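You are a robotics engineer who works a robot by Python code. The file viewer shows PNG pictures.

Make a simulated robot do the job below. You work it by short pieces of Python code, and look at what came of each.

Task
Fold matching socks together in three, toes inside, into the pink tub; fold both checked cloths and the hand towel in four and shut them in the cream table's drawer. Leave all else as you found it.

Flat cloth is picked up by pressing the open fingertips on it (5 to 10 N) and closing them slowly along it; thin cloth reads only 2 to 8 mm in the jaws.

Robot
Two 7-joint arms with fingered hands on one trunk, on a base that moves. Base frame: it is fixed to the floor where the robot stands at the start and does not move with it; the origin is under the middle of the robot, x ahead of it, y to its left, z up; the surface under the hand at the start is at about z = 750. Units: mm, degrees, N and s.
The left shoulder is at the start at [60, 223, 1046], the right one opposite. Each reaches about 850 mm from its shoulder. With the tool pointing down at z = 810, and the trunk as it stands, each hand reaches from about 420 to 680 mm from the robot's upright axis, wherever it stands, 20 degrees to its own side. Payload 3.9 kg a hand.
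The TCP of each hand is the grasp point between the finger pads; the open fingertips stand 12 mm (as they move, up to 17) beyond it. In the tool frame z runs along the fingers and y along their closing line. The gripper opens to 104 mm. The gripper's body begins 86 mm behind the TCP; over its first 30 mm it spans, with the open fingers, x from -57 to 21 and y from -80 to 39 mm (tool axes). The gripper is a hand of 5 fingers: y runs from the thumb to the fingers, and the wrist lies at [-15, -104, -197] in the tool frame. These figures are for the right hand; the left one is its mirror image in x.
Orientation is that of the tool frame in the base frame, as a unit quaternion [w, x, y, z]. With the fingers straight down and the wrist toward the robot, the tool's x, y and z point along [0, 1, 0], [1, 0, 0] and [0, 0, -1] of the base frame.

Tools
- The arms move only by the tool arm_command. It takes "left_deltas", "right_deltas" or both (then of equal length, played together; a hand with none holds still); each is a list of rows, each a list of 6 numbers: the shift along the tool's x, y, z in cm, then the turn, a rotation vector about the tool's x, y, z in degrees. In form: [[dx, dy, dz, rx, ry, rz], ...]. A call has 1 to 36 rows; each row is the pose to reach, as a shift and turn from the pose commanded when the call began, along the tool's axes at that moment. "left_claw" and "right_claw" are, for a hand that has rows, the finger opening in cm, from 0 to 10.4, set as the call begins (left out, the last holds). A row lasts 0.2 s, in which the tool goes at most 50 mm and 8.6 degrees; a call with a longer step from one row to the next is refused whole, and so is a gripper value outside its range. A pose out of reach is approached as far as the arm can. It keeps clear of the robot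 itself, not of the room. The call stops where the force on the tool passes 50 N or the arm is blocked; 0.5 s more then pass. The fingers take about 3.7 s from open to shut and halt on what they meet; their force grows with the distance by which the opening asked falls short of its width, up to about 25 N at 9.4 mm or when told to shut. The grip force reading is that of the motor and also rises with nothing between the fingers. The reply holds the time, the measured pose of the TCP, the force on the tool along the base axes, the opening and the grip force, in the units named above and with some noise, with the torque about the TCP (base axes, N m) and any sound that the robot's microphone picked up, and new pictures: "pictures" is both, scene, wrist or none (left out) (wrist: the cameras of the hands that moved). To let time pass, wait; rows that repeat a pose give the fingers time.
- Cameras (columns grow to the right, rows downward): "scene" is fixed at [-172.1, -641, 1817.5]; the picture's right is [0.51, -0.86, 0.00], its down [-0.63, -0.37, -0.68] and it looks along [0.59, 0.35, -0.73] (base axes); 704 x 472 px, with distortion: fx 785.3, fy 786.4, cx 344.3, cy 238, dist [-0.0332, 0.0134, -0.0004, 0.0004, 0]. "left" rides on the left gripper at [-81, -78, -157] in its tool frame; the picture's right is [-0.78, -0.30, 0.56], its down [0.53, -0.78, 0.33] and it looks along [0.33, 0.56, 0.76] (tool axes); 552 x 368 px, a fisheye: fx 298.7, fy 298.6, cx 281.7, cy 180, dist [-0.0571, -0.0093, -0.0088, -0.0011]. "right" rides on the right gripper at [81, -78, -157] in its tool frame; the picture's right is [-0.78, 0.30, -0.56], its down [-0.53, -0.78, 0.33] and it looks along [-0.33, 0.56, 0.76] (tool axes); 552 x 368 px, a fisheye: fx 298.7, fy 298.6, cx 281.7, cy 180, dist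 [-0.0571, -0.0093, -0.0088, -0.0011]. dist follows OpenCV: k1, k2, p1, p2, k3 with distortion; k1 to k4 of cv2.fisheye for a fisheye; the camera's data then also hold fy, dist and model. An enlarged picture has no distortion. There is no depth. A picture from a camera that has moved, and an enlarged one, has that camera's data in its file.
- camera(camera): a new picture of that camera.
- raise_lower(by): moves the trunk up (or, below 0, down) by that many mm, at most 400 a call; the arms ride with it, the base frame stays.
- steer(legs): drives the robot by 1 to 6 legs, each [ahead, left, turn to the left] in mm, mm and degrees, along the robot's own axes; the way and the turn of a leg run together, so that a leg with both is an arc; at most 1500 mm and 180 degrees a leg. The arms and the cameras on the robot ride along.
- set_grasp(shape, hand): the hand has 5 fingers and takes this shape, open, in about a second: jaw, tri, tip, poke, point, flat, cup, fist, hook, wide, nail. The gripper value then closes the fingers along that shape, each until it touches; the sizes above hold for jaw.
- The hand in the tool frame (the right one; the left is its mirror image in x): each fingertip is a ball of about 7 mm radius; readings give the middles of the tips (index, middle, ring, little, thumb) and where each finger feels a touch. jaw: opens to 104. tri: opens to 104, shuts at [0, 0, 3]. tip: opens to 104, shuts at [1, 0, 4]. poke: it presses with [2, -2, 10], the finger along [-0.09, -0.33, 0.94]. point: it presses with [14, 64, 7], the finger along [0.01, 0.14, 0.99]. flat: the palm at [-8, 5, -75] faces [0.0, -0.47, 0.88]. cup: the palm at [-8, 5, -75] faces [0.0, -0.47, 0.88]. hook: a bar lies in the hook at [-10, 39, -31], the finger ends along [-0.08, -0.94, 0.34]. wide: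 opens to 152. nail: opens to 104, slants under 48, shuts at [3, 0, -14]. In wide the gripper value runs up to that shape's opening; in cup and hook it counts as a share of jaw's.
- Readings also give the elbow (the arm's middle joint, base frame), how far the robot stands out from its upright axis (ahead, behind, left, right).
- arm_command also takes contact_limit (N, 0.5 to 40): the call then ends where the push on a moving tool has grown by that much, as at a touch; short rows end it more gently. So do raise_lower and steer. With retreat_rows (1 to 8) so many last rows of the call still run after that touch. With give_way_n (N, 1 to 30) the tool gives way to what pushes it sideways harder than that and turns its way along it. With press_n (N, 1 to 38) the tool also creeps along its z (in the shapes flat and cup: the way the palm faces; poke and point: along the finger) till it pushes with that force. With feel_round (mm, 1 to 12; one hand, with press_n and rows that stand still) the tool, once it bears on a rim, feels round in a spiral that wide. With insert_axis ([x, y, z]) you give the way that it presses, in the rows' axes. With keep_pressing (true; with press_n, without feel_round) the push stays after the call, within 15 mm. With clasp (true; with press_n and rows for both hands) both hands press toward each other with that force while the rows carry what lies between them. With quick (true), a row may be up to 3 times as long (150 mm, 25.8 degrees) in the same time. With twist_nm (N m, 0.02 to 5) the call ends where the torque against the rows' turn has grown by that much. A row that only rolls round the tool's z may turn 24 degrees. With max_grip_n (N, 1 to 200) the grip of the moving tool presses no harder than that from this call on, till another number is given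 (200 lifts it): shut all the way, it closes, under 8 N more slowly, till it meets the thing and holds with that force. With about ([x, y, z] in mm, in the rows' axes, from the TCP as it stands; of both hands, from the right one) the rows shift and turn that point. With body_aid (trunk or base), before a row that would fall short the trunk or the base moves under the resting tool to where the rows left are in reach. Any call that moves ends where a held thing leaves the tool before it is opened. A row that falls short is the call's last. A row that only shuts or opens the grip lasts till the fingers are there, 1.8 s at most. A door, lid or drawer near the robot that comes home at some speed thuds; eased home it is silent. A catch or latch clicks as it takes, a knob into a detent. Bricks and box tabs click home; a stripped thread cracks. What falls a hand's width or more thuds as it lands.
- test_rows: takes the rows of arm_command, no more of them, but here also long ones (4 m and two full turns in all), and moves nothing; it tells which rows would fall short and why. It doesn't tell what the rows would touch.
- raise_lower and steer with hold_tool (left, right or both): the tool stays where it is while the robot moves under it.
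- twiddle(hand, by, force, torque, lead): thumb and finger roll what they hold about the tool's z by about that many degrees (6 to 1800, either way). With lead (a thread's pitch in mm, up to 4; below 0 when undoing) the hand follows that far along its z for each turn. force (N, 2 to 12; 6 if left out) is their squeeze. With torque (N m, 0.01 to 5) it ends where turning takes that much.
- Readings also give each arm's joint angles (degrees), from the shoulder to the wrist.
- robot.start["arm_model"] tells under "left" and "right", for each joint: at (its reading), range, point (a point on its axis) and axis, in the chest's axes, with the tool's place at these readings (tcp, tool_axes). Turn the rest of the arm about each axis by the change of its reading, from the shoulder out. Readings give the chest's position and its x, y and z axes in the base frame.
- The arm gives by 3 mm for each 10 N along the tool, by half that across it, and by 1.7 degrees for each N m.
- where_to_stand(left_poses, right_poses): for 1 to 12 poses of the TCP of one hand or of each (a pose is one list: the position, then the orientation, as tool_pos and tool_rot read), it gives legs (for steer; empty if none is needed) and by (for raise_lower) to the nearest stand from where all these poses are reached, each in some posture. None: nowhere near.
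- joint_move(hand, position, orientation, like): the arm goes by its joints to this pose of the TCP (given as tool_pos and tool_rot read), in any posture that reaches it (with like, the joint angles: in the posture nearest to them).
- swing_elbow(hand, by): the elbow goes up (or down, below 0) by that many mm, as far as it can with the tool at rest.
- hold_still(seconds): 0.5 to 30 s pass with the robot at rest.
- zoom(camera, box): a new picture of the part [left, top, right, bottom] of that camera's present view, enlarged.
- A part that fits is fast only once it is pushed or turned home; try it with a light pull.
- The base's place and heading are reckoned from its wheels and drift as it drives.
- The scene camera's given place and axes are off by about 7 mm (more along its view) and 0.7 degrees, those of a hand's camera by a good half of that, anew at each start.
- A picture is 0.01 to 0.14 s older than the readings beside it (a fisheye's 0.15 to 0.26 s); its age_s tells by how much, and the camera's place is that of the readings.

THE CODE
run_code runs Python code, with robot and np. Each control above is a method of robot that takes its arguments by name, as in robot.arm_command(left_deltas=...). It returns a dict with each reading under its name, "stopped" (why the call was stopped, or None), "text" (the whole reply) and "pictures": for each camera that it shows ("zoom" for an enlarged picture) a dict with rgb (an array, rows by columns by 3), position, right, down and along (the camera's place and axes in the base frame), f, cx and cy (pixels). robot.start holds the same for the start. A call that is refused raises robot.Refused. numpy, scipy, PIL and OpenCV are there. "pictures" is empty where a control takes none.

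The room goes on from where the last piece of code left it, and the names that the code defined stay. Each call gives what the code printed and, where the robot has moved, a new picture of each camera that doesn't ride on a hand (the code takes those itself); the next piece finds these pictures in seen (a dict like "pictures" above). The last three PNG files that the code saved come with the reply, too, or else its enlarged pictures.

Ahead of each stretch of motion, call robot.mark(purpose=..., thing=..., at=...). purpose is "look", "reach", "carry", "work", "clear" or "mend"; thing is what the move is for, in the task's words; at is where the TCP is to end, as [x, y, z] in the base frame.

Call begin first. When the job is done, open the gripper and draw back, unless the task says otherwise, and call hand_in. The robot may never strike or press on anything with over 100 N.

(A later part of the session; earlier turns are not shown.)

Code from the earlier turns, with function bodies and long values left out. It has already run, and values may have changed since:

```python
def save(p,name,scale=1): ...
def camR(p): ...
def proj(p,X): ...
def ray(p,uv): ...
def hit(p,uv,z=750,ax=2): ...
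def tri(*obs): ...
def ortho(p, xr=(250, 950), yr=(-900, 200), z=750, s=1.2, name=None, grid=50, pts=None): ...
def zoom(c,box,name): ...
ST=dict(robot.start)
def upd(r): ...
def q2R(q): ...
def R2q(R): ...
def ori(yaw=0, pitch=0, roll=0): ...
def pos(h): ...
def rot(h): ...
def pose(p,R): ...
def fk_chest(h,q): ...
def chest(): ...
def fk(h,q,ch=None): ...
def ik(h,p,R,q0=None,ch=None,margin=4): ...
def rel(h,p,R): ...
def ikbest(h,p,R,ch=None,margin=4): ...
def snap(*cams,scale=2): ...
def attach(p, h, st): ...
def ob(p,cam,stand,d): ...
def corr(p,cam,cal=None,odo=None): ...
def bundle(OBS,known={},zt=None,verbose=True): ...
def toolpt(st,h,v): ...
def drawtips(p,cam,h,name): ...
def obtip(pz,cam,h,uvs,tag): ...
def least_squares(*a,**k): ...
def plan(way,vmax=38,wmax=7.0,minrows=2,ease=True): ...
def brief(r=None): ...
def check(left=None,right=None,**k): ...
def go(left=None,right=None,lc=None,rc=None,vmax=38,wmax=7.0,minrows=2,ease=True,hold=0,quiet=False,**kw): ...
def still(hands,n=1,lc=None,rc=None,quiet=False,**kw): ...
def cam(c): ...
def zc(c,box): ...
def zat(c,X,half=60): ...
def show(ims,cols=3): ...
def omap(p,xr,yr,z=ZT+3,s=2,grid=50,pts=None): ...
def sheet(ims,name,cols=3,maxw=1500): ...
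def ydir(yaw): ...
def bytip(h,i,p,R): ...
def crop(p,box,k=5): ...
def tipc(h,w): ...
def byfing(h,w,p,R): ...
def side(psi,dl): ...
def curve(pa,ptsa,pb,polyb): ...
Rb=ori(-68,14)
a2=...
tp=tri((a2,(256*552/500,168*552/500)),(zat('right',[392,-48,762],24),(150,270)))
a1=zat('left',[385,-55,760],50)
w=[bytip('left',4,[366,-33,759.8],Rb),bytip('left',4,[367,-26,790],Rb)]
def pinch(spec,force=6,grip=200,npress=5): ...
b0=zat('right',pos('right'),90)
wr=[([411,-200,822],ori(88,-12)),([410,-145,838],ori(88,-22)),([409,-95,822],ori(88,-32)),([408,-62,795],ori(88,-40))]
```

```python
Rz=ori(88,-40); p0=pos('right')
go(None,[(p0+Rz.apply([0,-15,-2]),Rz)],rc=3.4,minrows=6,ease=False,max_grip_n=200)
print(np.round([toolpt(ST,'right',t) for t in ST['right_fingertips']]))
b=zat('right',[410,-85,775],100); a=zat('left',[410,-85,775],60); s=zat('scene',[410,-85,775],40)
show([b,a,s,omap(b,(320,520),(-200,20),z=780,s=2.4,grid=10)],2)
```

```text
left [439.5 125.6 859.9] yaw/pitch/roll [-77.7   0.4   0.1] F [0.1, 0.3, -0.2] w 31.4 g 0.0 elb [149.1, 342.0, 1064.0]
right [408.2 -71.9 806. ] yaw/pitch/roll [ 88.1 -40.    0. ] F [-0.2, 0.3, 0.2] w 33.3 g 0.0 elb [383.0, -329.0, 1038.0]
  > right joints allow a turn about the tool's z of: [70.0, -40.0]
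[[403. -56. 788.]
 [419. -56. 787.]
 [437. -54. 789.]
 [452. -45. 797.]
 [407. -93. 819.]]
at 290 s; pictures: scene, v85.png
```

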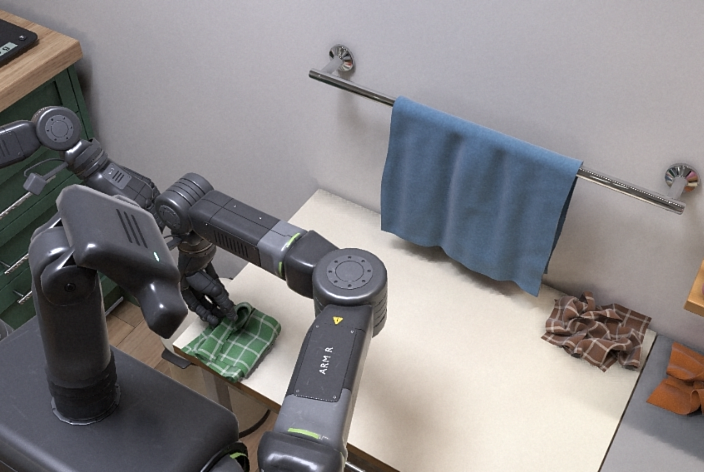

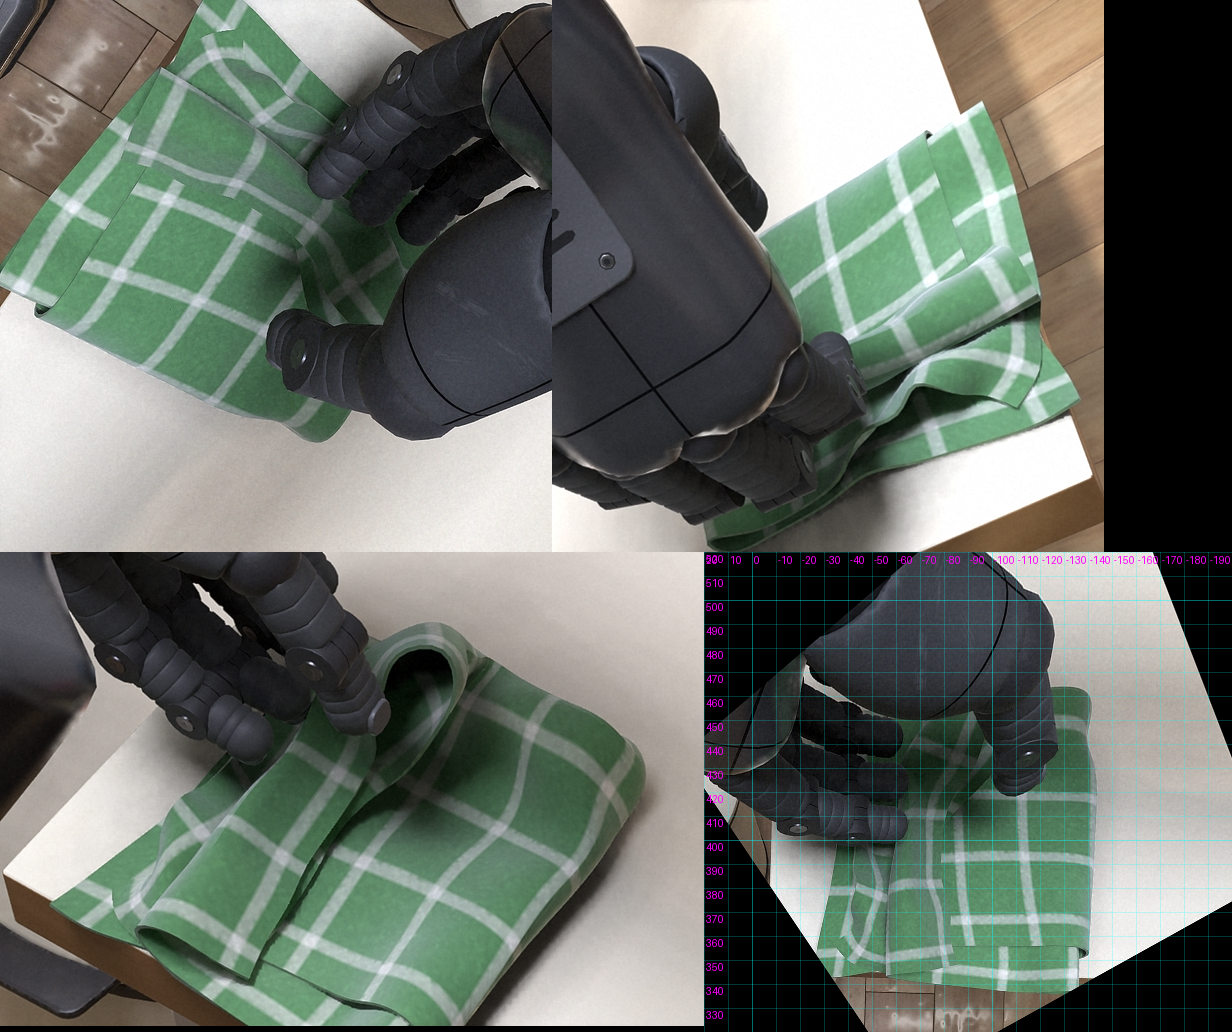

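```python
print('hem edge near corner',tri((b,(122,154)),(s,(250,427))),'crest near',tri((b,(163,69)),(s,(138,382)),(a,(488,298))))
def spread(h,th,yaw,w,dz):
    """pose with the thumb tip's middle at th and the finger tips dz higher, at opening w"""
    p=np.degrees(np.arcsin((dz+2)/(w+14))); R=ori(yaw,p); return (np.array(th,float)-R.apply([0,-(w/2+7),2]),R)
def rows_abs(poses,**kw):
    a={h+'_deltas':[rel(h,*q) for q in poses[h]] for h in poses}
    r=upd(robot.arm_command(**a,**kw)); brief(r); return r
th=np.array([403,-124,761.])
w1=[([407,-78,826],ori(88,-20)),(spread('right',th+[0,0,40],88,6,3)),spread('right',th,88,6,3)]
if check(None,w1,vmax=20):
    robot.mark(purpose="work",thing="green checked cloth, smooth the end",at=list(spread('right',th,88,76,4)[0]))
    go(None,w1,rc=0.6,vmax=18)
    print(np.round([toolpt(ST,'right',t) for t in ST['right_fingertips']]))
    show([zat('right',[410,-95,765],90),zat('left',[410,-85,775],50),zat('scene',[410,-85,775],40)],3)
```

```text
hem edge near corner (array([351.1, -89.5, 759.2]), [0.3, 0.3]) crest near (array([345.6, -56.9, 763.5]), [1.5, 0.7, 1.1])
12 rows: every row is in reach
left [439.2 125.3 860.2] yaw/pitch/roll [-77.7   0.4   0.1] F [-0.1, 0.3, 0.0] w 31.4 g 0.0 elb [148.0, 342.0, 1063.0]
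right [ 402.9 -115.4  767.3] yaw/pitch/roll [87.8 14.3 -0.1] F [-0.5, -1.0, 4.0] w 5.4 g 0.2 elb [336.0, -560.0, 913.0]
  > right joints allow a turn about the tool's z of: [100.0, -170.0]
[[ 397. -105.  765.]
 [ 415. -105.  766.]
 [ 430. -106.  769.]
 [ 446. -109.  782.]
 [ 402. -125.  762.]]
at 293 s; pictures: scene, v86.png
```

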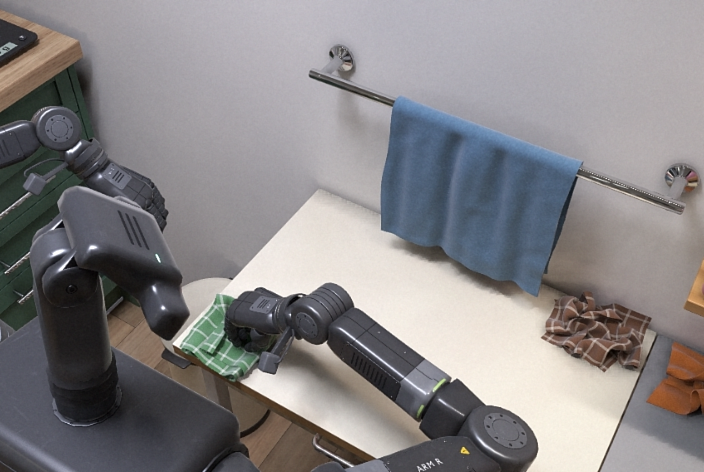

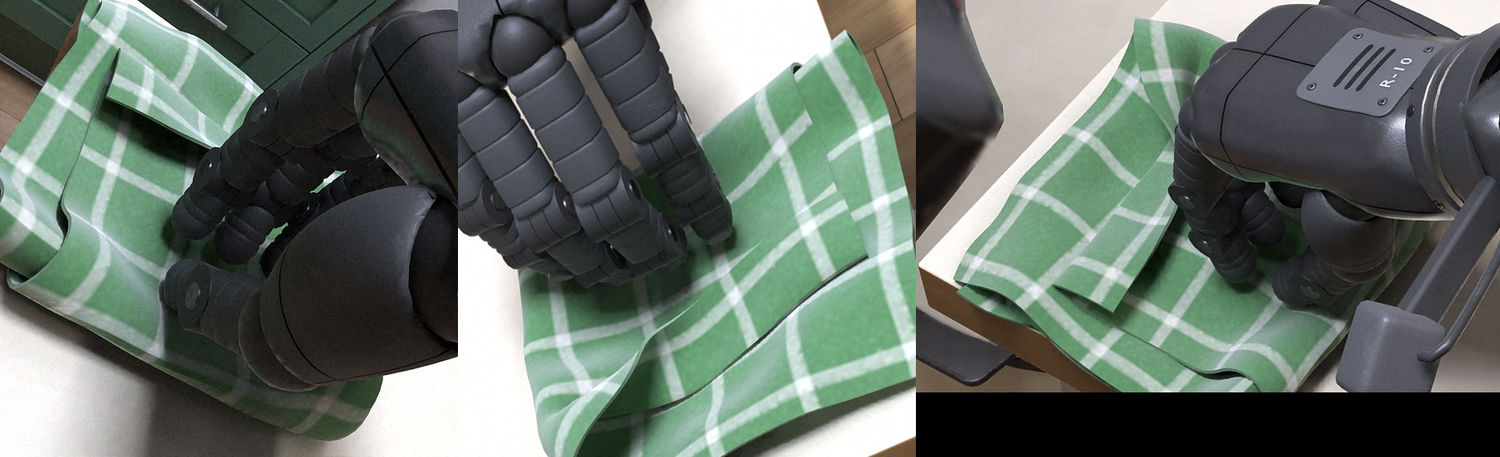

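```python
th=np.array([402,-125,761.3])
ws=[min(76,6+5.6*(i+1)) for i in range(14)]
rows_abs({'right':[spread('right',th,88,w,2.5 if w<35 else 4.5) for w in ws]},right_claw=7.6)
b0=zat('right',[410,-85,765],110)
p0=pos('right')
robot.mark(purpose="clear",thing="green checked cloth",at=[430,-190,860])
go(None,[(p0+[0,0,35],ori(88,4)),([430,-190,860],ori(75,0))],rc=3.4,vmax=25)
b=zat('right',[410,-85,765],80); a=zat('left',[410,-85,765],55); s=zat('scene',[410,-85,775],40)
show([b,a,s,omap(b,(320,520),(-200,20),z=760,s=2.4,grid=10)],2)
```

```text
left [439.4 125.6 860. ] yaw/pitch/roll [-77.7   0.4   0.1] F [0.0, 0.1, -0.1] w 31.4 g 0.1 elb [149.0, 342.0, 1062.0]
right [403.8 -80.6 766.8] yaw/pitch/roll [88.   3.9  0.3] F [-0.2, -0.8, 5.4] w 73.9 g 0.1 elb [369.0, -499.0, 937.0]
  > right joints allow a turn about the tool's z of: [160.0, -170.0]
left [439.5 125.7 859.8] yaw/pitch/roll [-77.7   0.4   0.1] F [-0.2, 0.2, 0.1] w 31.4 g 0.1 elb [148.0, 342.0, 1063.0]
right [ 429.4 -190.2  857. ] yaw/pitch/roll [75.2  0.2 -0.1] F [-0.4, 0.0, 0.0] w 34.6 g 0.0 elb [348.0, -587.0, 995.0]
  > right joints allow a turn about the tool's z of: [170.0, -180.0]
at 299 s; pictures: scene, v87.png
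```

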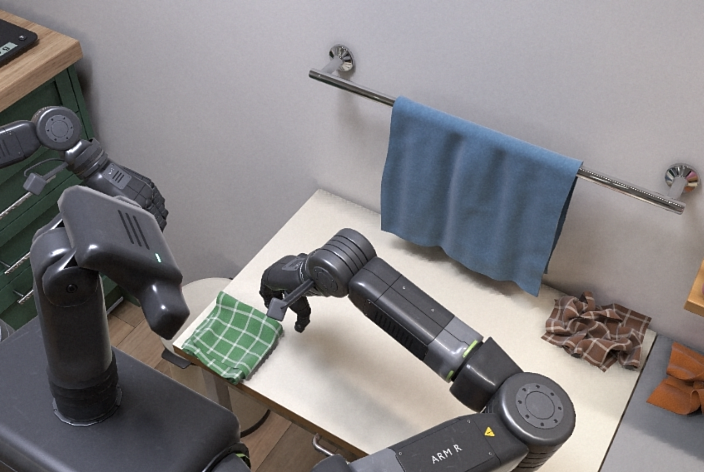

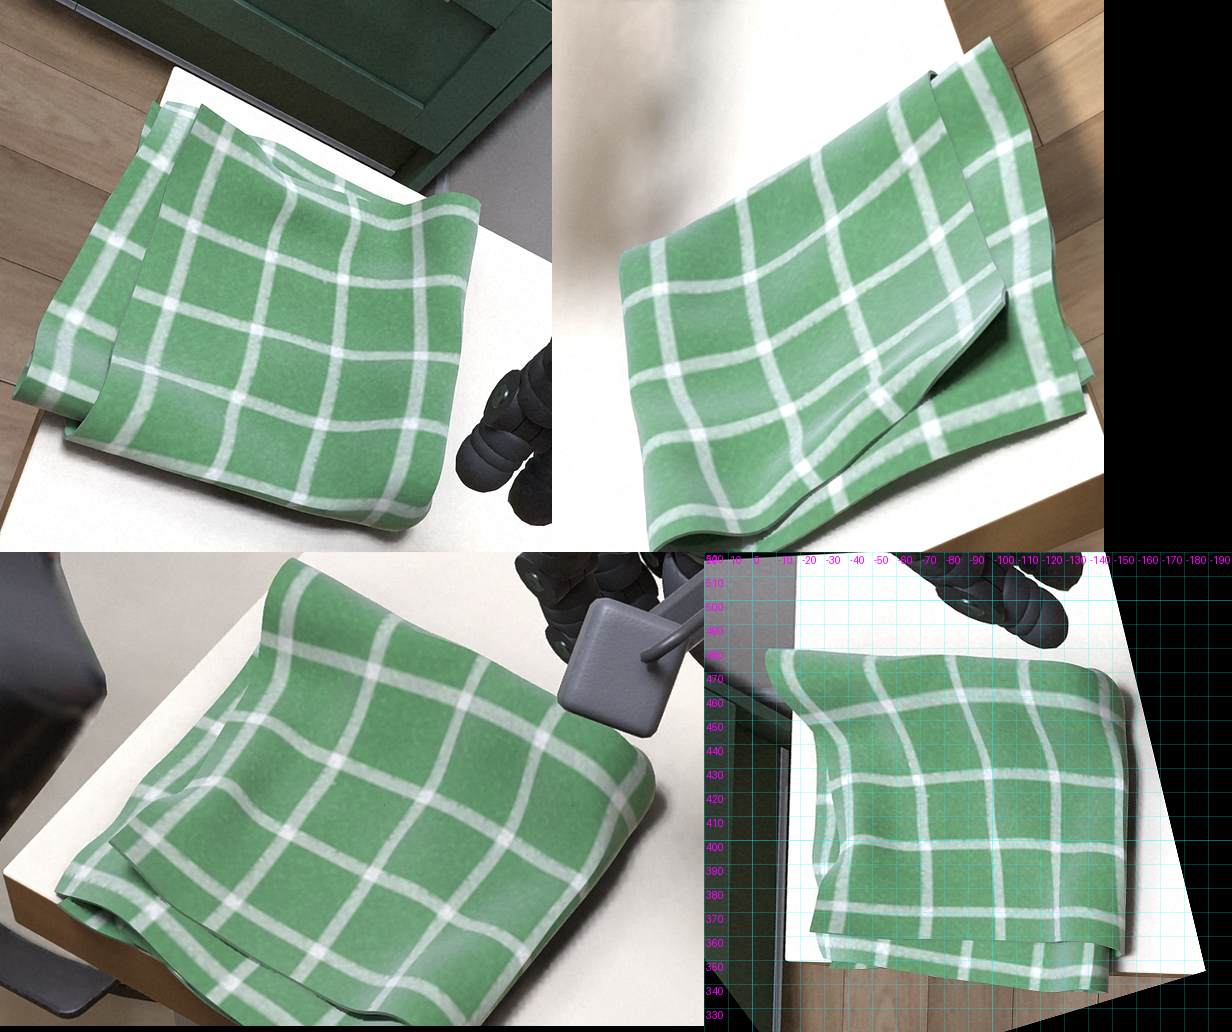

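```python
robot.mark(purpose="reach",thing="brown checked cloth",at=[650,-540,830])
r=upd(robot.steer(legs=[[0,-260,0]])); brief(r); print(ST['robot x, y, heading'])
wl=[([450,-200,870],ori(-72)),([470,-260,880],ori(-65))]
wr=[([540,-520,860],ori(25)),([650,-545,825],ori(-25))]
if check(wl,wr,vmax=32):
    go(wl,wr,lc=3.0,rc=3.0,vmax=32)
    b=zat('right',[700,-580,765],100); a=zat('left',[700,-580,765],45); s=zat('scene',[700,-580,765],45)
    show([b,a,omap(b,(640,800),(-700,-500),z=754,s=3.2,grid=10),s],2)
```

```text
left [ 439.5 -135.6  860.3] yaw/pitch/roll [-77.8   0.2   0.1] F [0.2, 0.2, 0.1] w 31.4 g 0.1 elb [149.0, 82.0, 1063.0]
right [ 428.9 -451.4  857.2] yaw/pitch/roll [75.1  0.4 -0.1] F [-0.4, 0.0, 0.1] w 34.6 g 0.0 elb [347.0, -847.0, 995.0]
[11.7, -459.4, -0.5]
17 rows: every row is in reach
left [ 469.8 -259.9  880.5] yaw/pitch/roll [-65.3  -0.1  -0.1] F [-0.1, 0.3, 0.0] w 31.4 g 0.0 elb [221.0, 52.0, 1094.0]
right [ 649.6 -544.9  825. ] yaw/pitch/roll [-24.9  -0.2  -0.1] F [-0.4, 0.0, 0.1] w 31.7 g 0.2 elb [381.0, -767.0, 996.0]
  > left joints allow a turn about the tool's z of: [170.0, -170.0]
  > right joints allow a turn about the tool's z of: [70.0, -130.0]
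at 305 s; pictures: scene, v88.png
```

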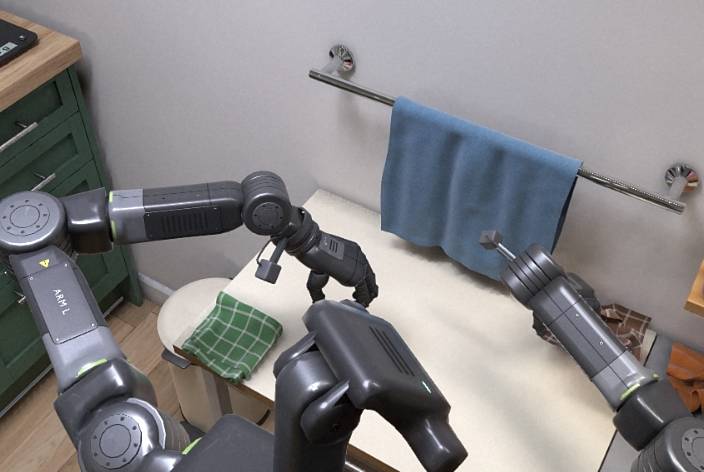

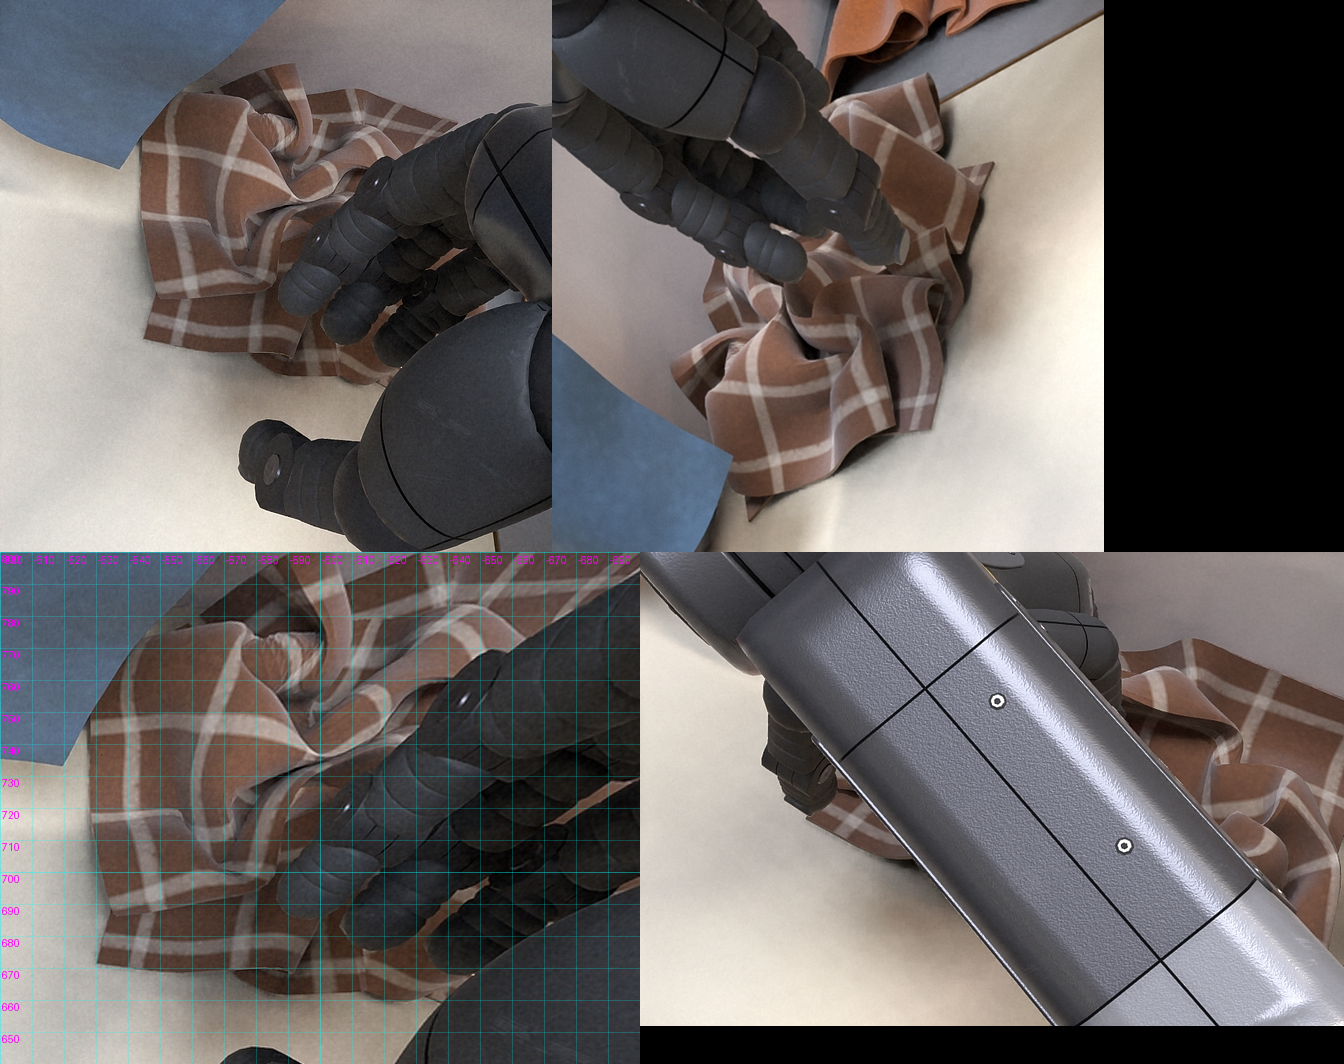

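```python
Rb=ori(-30,28)
w1=[bytip('right',4,[668,-540,790],ori(-28,18)),bytip('right',4,[679,-543,768],Rb),bytip('right',4,[679,-543,758.3],Rb)]
w2=[bytip('right',4,[630,-512,758.3],Rb)]
if check(None,w1+w2,vmax=14):
    robot.mark(purpose="reach",thing="brown checked cloth, corner",at=list(w2[0][0]))
    go(None,w1,vmax=14); b0=zat('right',[680,-545,755],70)
    go(None,w2,vmax=14)
    b=zat('right',[660,-540,755],100); a=zat('left',[680,-560,765],50)
    show([b0,b,a,omap(b,(600,760),(-640,-480),z=754,s=3.2,grid=10,pts=[toolpt(ST,'right',t) for t in ST['right_fingertips']])],2)
```

```text
12 rows: every row is in reach
left [ 469.6 -259.4  880.4] yaw/pitch/roll [-65.3  -0.1  -0.1] F [-0.2, 0.2, 0.1] w 31.4 g 0.1 elb [221.0, 52.0, 1094.0]
right [ 695.3 -551.6  773. ] yaw/pitch/roll [-30.   28.3  -0. ] F [-0.8, 0.2, 2.2] w 31.7 g 0.0 elb [380.0, -732.0, 959.0]
  > right joints allow a turn about the tool's z of: [70.0, -90.0]
left [ 469.8 -259.4  880.1] yaw/pitch/roll [-65.3  -0.1  -0.1] F [-0.1, 0.3, 0.0] w 31.4 g 0.0 elb [222.0, 52.0, 1094.0]
right [ 645.8 -522.3  772.3] yaw/pitch/roll [-30.2  28.    0.4] F [0.8, -0.7, 5.5] w 31.0 g 0.1 elb [379.0, -727.0, 953.0]
  > right joints allow a turn about the tool's z of: [90.0, -100.0]
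at 309 s; pictures: scene, v89.png
```

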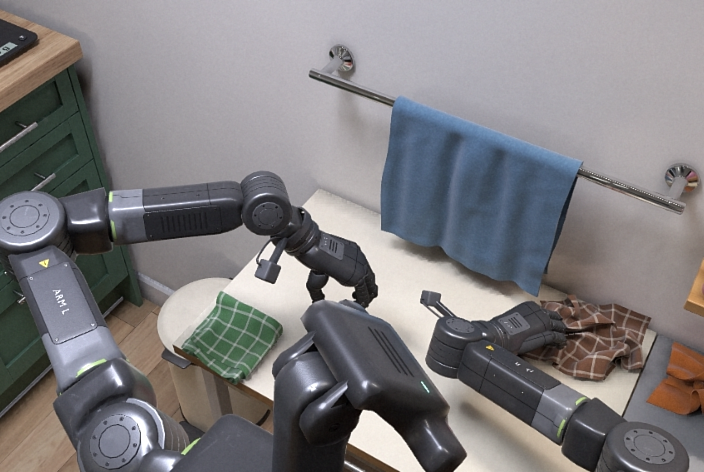

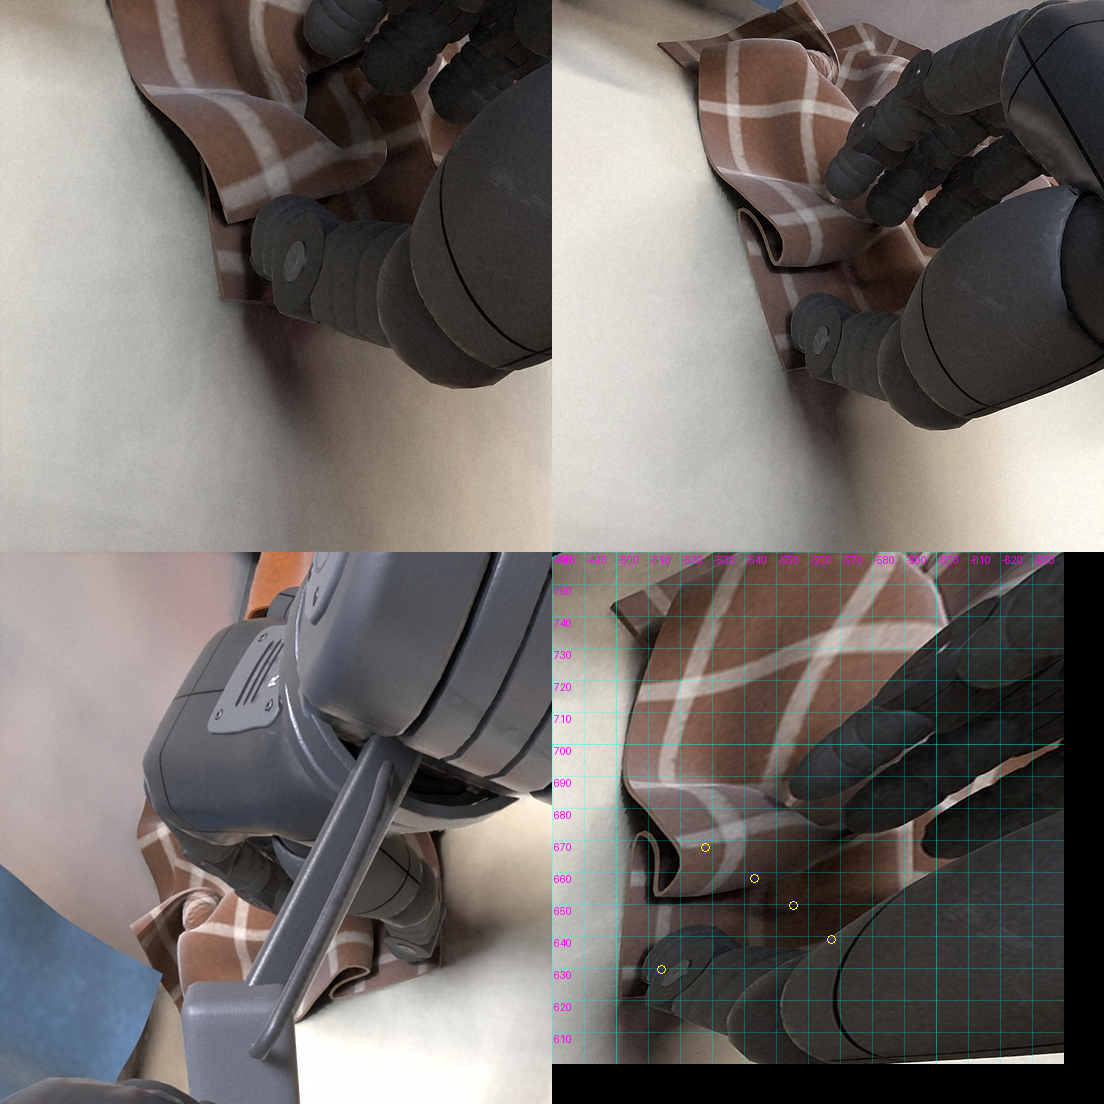

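```python
Rb=ori(-20,26)
go(None,[bytip('right',4,[520,-490,759.3],Rb)],vmax=30)
b=zat('right',[560,-510,755],110); a=zat('left',[600,-530,765],70)
show([b,a,omap(b,(480,700),(-640,-420),z=754,s=2.6,grid=10,pts=[toolpt(ST,'right',t) for t in ST['right_fingertips']]),zat('scene',[630,-540,760],60)],2)
```

```text
left [ 469.8 -259.3  880. ] yaw/pitch/roll [-65.3  -0.1  -0.1] F [-0.1, 0.4, 0.0] w 31.4 g 0.1 elb [222.0, 52.0, 1094.0]
right [ 538.3 -494.8  772.4] yaw/pitch/roll [-20.3  26.1   0.1] F [1.3, -0.2, 6.7] w 32.0 g 0.0 elb [371.0, -749.0, 940.0]
  > right joints allow a turn about the tool's z of: [10.0, -110.0]
at 310 s; pictures: scene, v90.png
```

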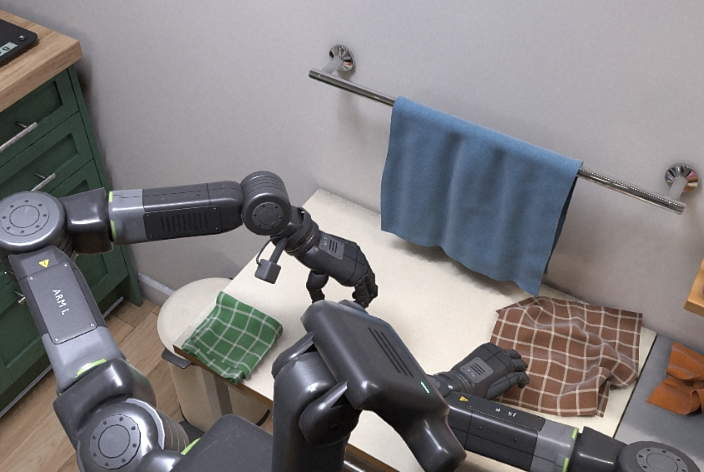

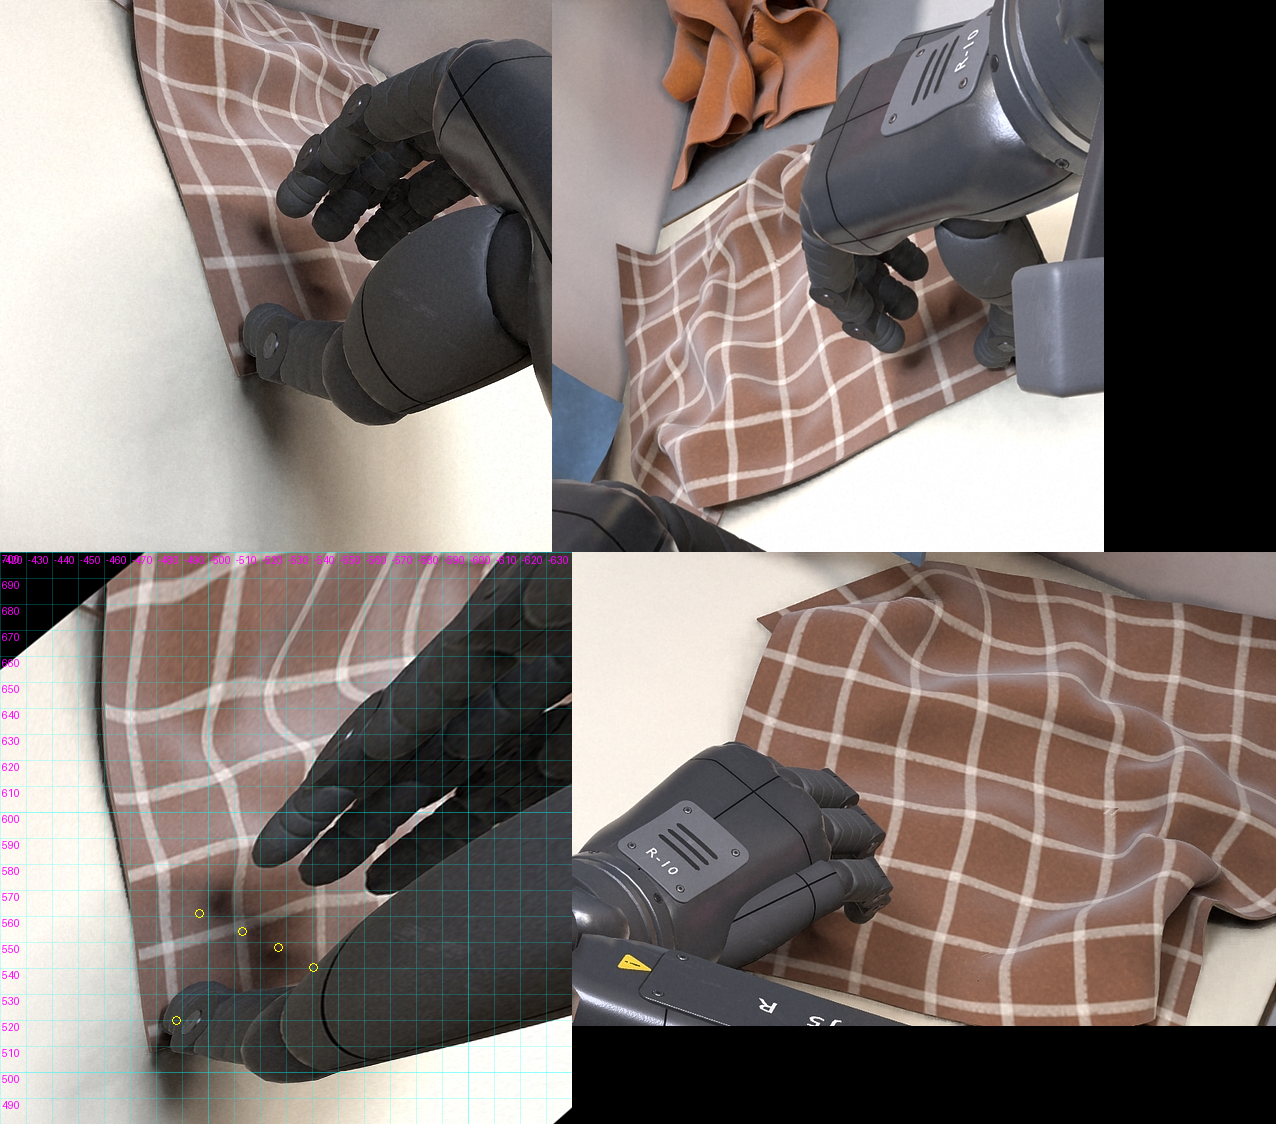

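```python
print(pos('left'),pos('right'))
ps=cam('scene'); pl=cam('left'); pr=cam('right')
show([ps['rgb'],pl['rgb'],pr['rgb']],2)
```

```text
[ 469.8 -259.3  880. ] [ 538.3 -494.8  772.4]
at 310 s; pictures: v91.png
```

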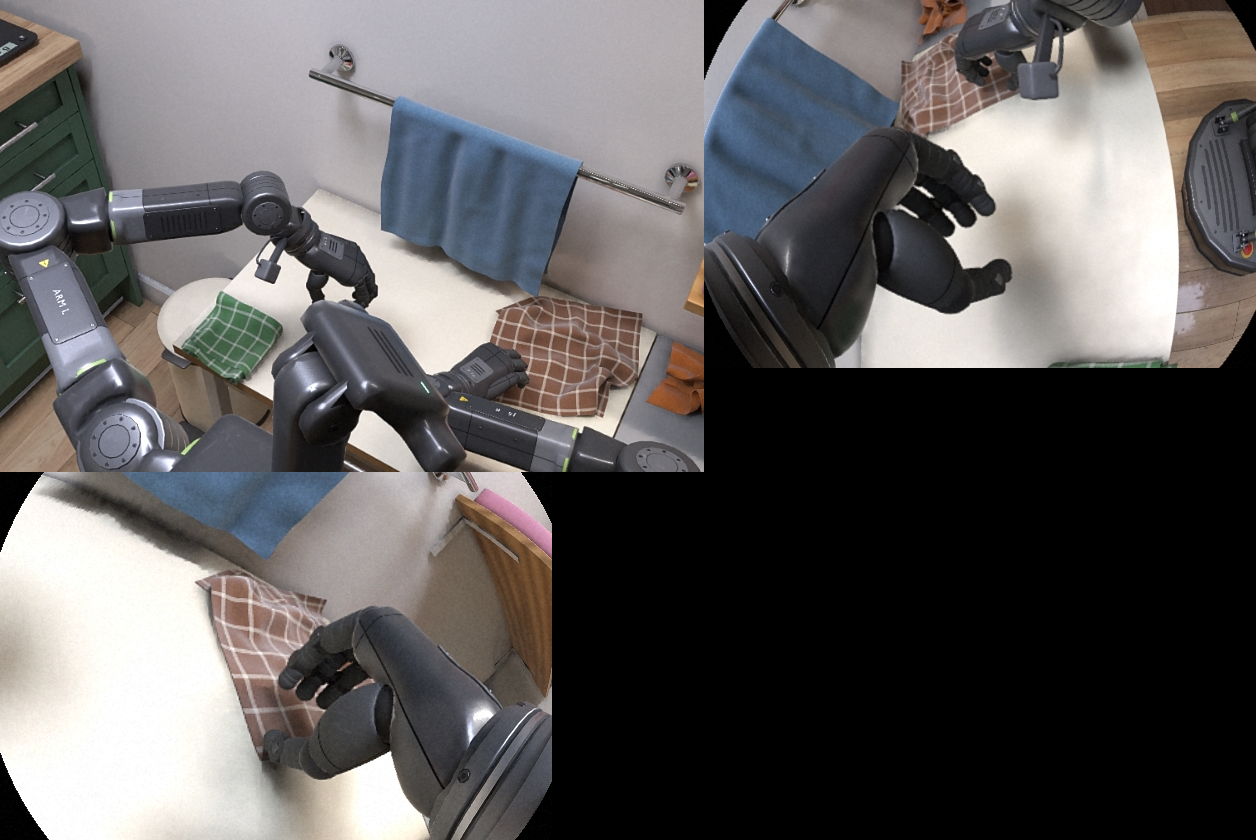

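```python
z1=zc('scene',[440,270,704,447])
m=omap(z1,(420,820),(-760,-380),s=2)
z2=zc('right',[180,80,380,310])
z3=zc('left',[170,0,340,150])
show([z1,np.array(m)],2)
show([z2,z3],2)
print(ST['right_fingertips'],ST['left_fingertips'])
```

```text
[[6.0, 22.5, 4.0], [-11.9, 21.9, 3.6], [-26.8, 22.9, -0.8], [-42.4, 25.4, -12.1], [-0.1, -23.2, 2.6]] [[-5.7, 21.8, 3.4], [10.4, 21.5, 4.1], [28.3, 22.1, -0.3], [43.4, 25.4, -12.3], [-0.1, -23.4, 3.0]]
at 310 s; pictures: v92.png, v93.png
```

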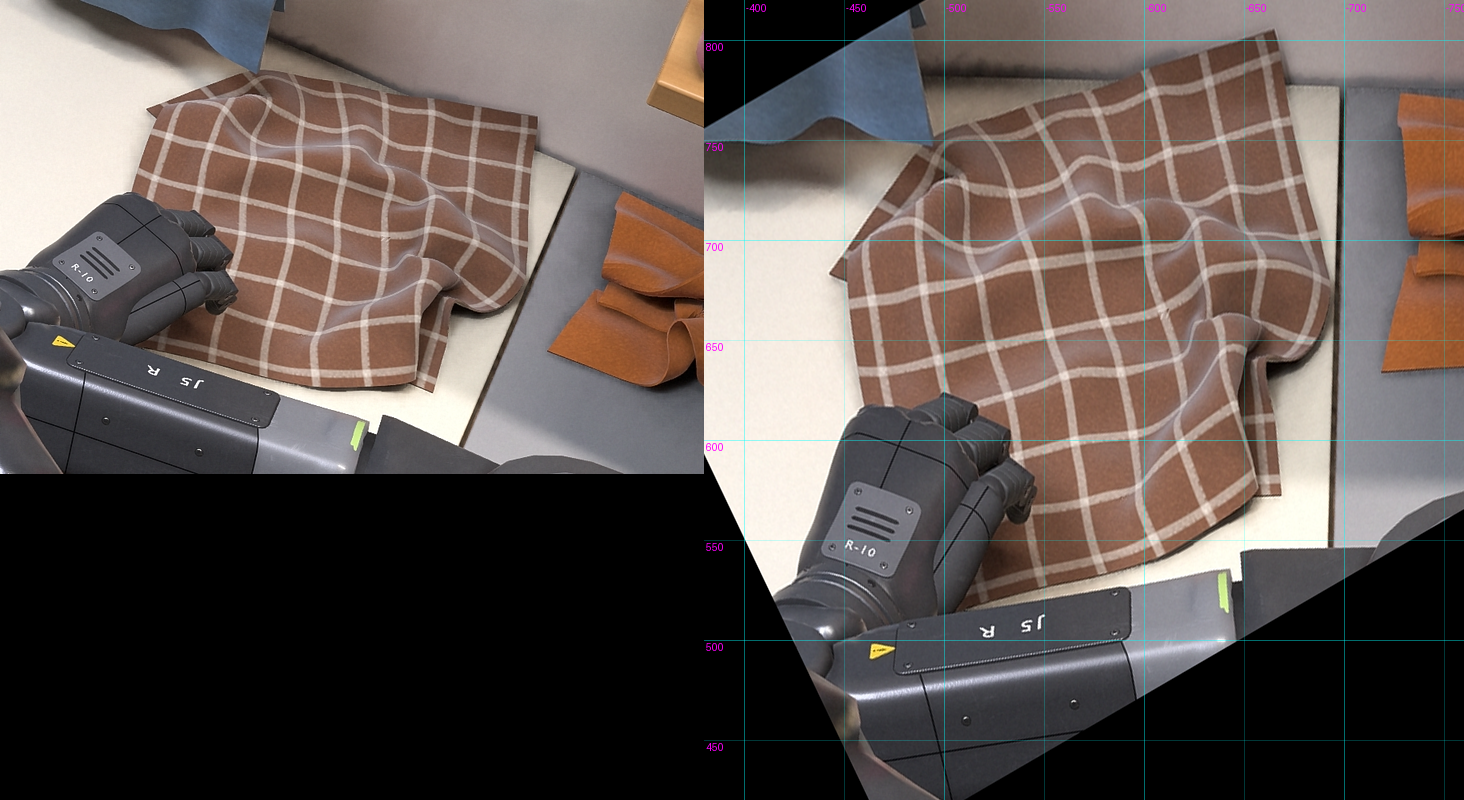

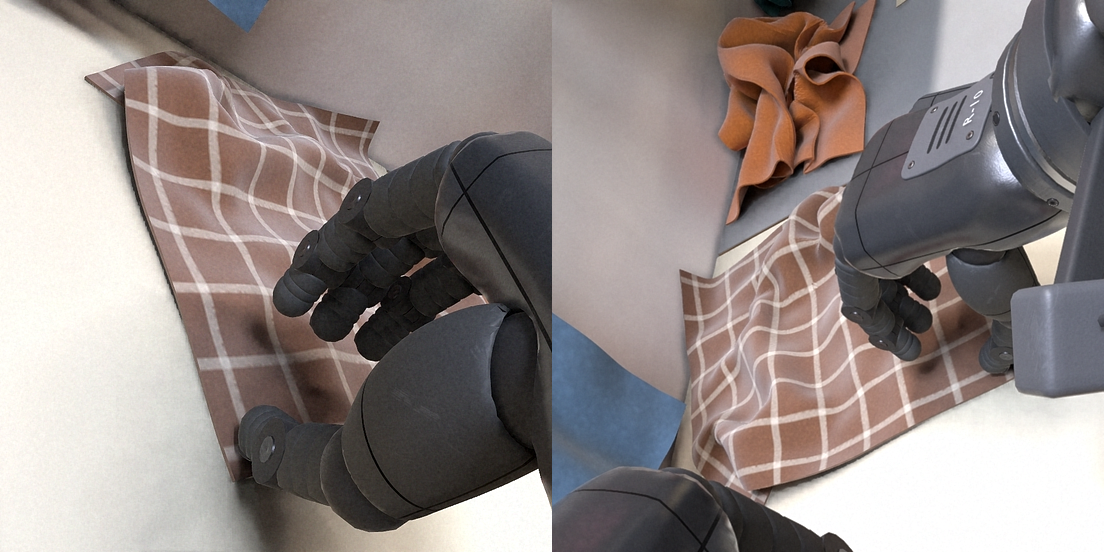

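```python
th=toolpt(ST,'right',ST['right_fingertips'][4]); print(th, ST['right_wrist_force'])
R=ori(-10,26)
w=[bytip('right',4,[425,-392,th[2]],R)]
if check(None,w,vmax=20):
    robot.mark(purpose='work',thing='brown checked cloth',at=[float(v) for v in w[-1][0]])
    r=go(None,w,vmax=20)
    z1=zc('scene',[400,270,704,472]); pl=cam('left'); pr=cam('right')
    show([z1,np.array(omap(z1,(380,800),(-740,-330),s=1.6)),pl,pr],2)
```

```text
[ 519.80317331 -488.07322468  759.84500513] [1.3, -0.2, 6.7]
9 rows: every row is in reach
left [ 469.7 -259.7  880.3] yaw/pitch/roll [-65.3  -0.1  -0.1] F [0.0, 0.1, 0.2] w 31.4 g 0.0 elb [222.0, 51.0, 1094.0]
right [ 443.6 -396.7  772.7] yaw/pitch/roll [-9.7 26.  -0.2] F [1.0, -1.7, 7.9] w 30.7 g 0.1 elb [389.0, -645.0, 987.0]
  > right joints allow a turn about the tool's z of: [40.0, -120.0]
at 313 s; pictures: scene, v94.png
```

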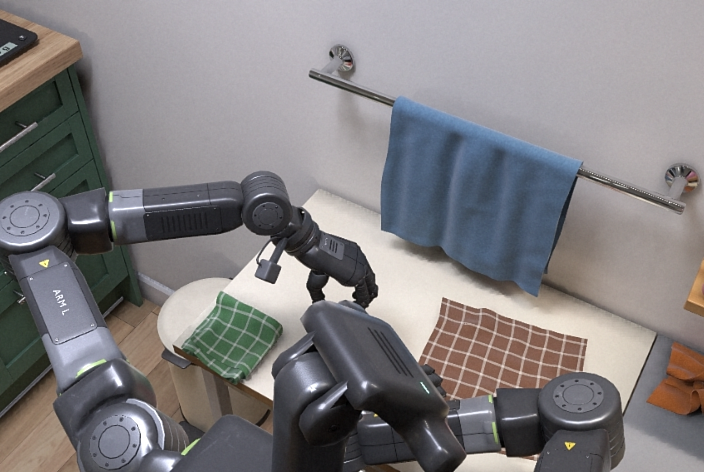

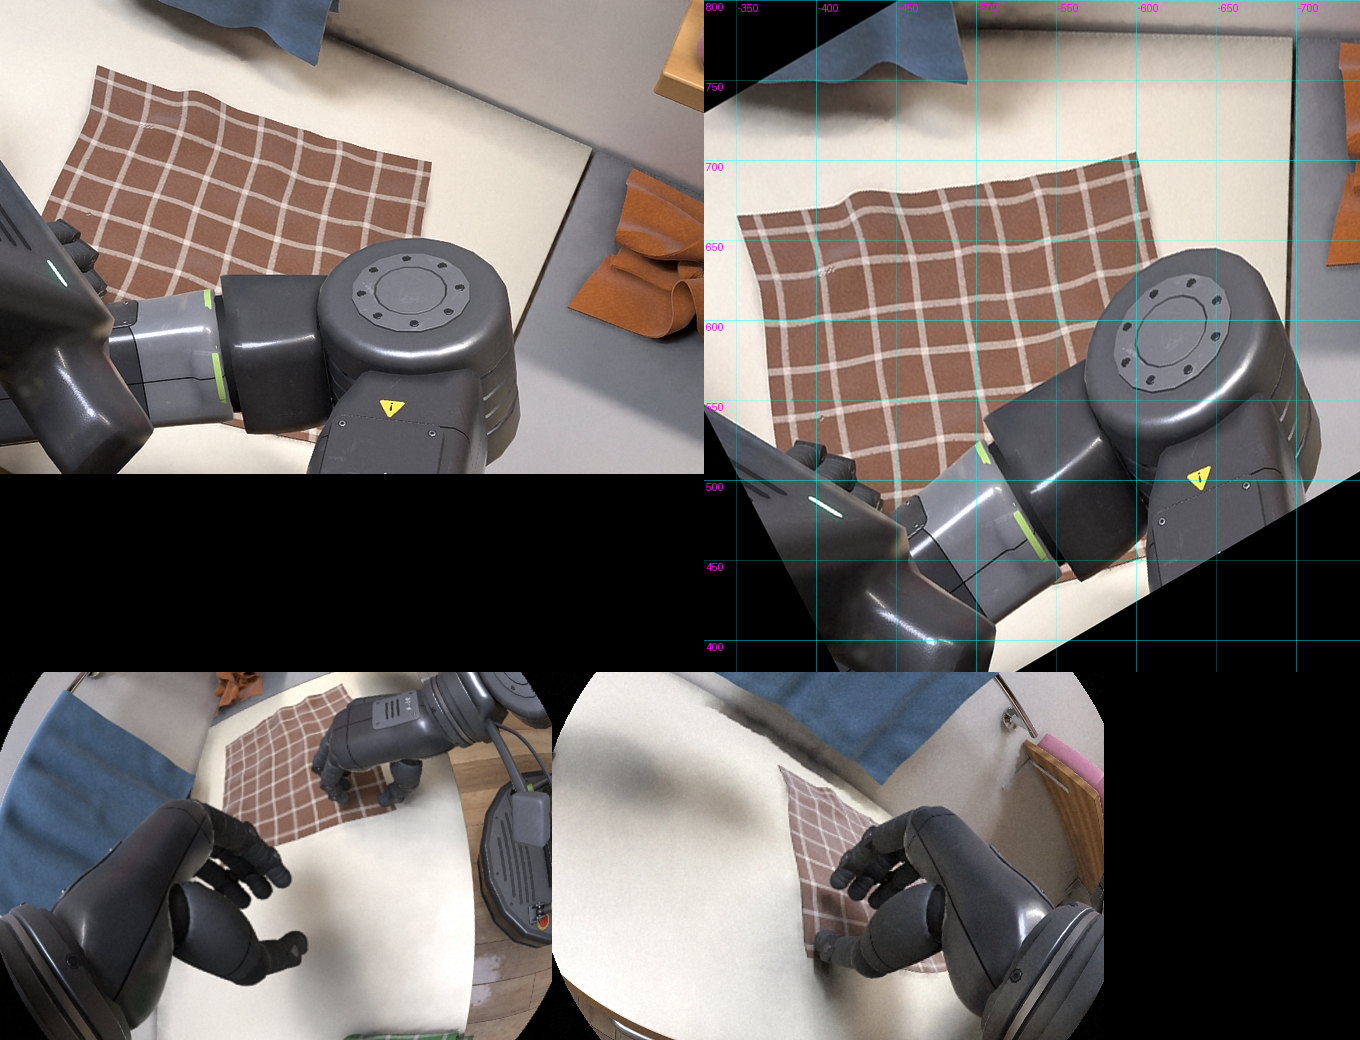

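```python
zl=zc('left',[290,0,440,150]); zr=zc('right',[230,220,420,330])
show([np.array(omap(zl,(390,520),(-670,-350),s=3.5,grid=20)),np.array(omap(zr,(390,520),(-670,-350),s=3.5,grid=20))],1)
show([zl,zr],2)
```

```text
at 313 s; pictures: v95.png, v96.png
```

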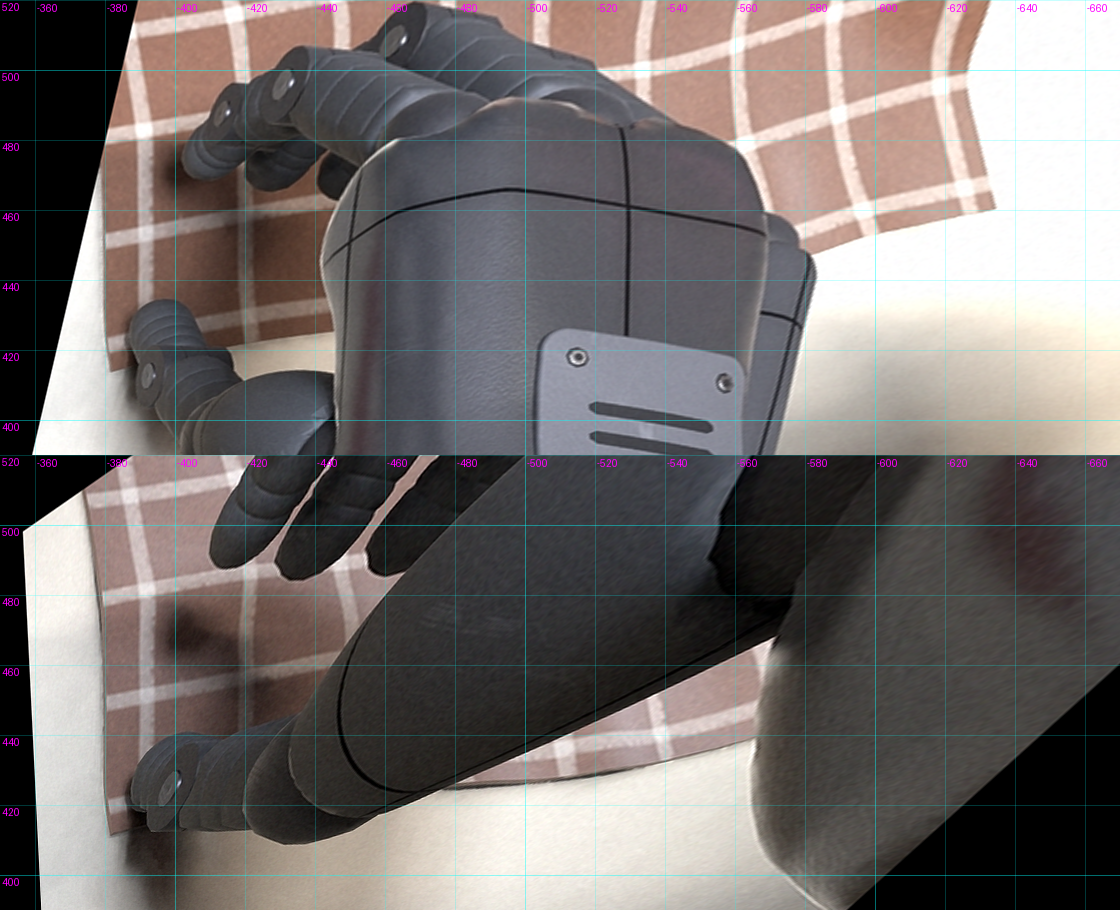

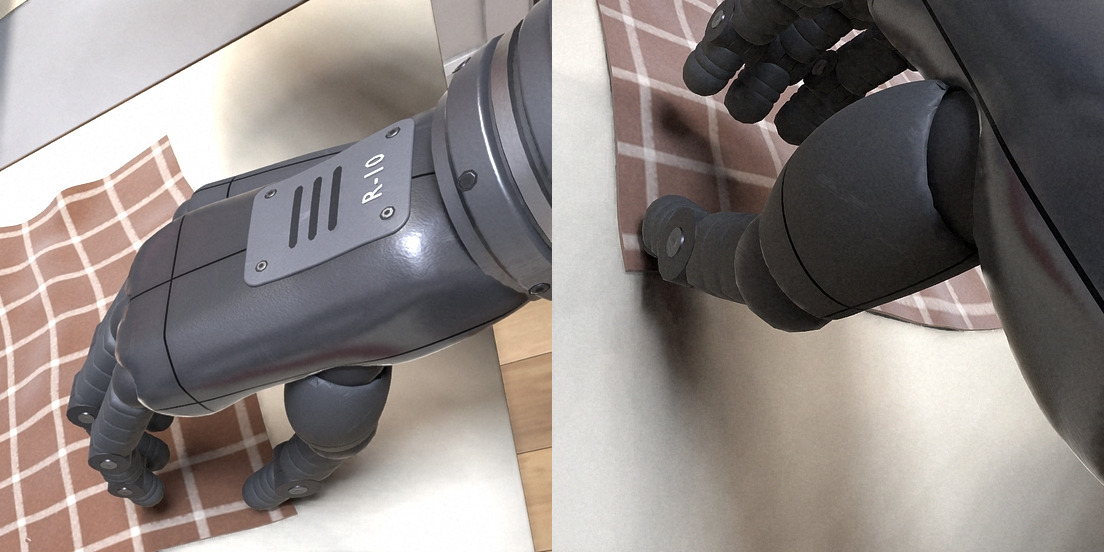

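```python
wl=[([469,-262,880],ori(-62)),([458,-330,845],ori(-35)),([449,-397,783],ori(-10))]
wr=[([450,-420,796],ori(-6,22)),([476,-545,802],ori(16,8)),([488,-604,783],ori(28))]
if check(wl,wr):
    robot.mark(purpose='reach',thing='brown checked cloth, near corners',at=[488,-604,783])
    r=go(wl,wr,lc=2.6,rc=2.6)
    zl=zat('left',[435,-398,752],70); zr=zat('right',[475,-612,752],70)
    tl=[toolpt(ST,'left',t) for t in ST['left_fingertips']]; tr=[toolpt(ST,'right',t) for t in ST['right_fingertips']]
    show([np.array(omap(zl,(390,500),(-460,-350),s=5,grid=20,pts=tl)),np.array(omap(zr,(430,540),(-660,-550),s=5,grid=20,pts=tr)),zl,zr],2)
    print(np.round(tl),np.round(tr))
```

```text
11 rows: every row is in reach
left [ 450.6 -397.6  782.4] yaw/pitch/roll [-10.    0.3   0.2] F [-0.1, 0.3, 0.1] w 27.2 g 0.0 elb [356.0, -76.0, 1072.0]
right [ 488.1 -604.1  779.5] yaw/pitch/roll [28.  -0.1  0.2] F [-0.4, -0.1, 0.1] w 25.0 g 0.1 elb [281.0, -931.0, 1065.0]
  > left joints allow a turn about the tool's z of: [50.0, -90.0]
  > right joints allow a turn about the tool's z of: [120.0, -200.0]
[[ 469. -407.  778.]
 [ 472. -389.  779.]
 [ 475. -373.  783.]
 [ 481. -360.  795.]
 [ 430. -395.  779.]] [[ 504. -590.  775.]
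 [ 511. -604.  776.]
 [ 519. -617.  779.]
 [ 528. -631.  791.]
 [ 469. -614.  776.]]
at 316 s; pictures: scene, v97.png
```

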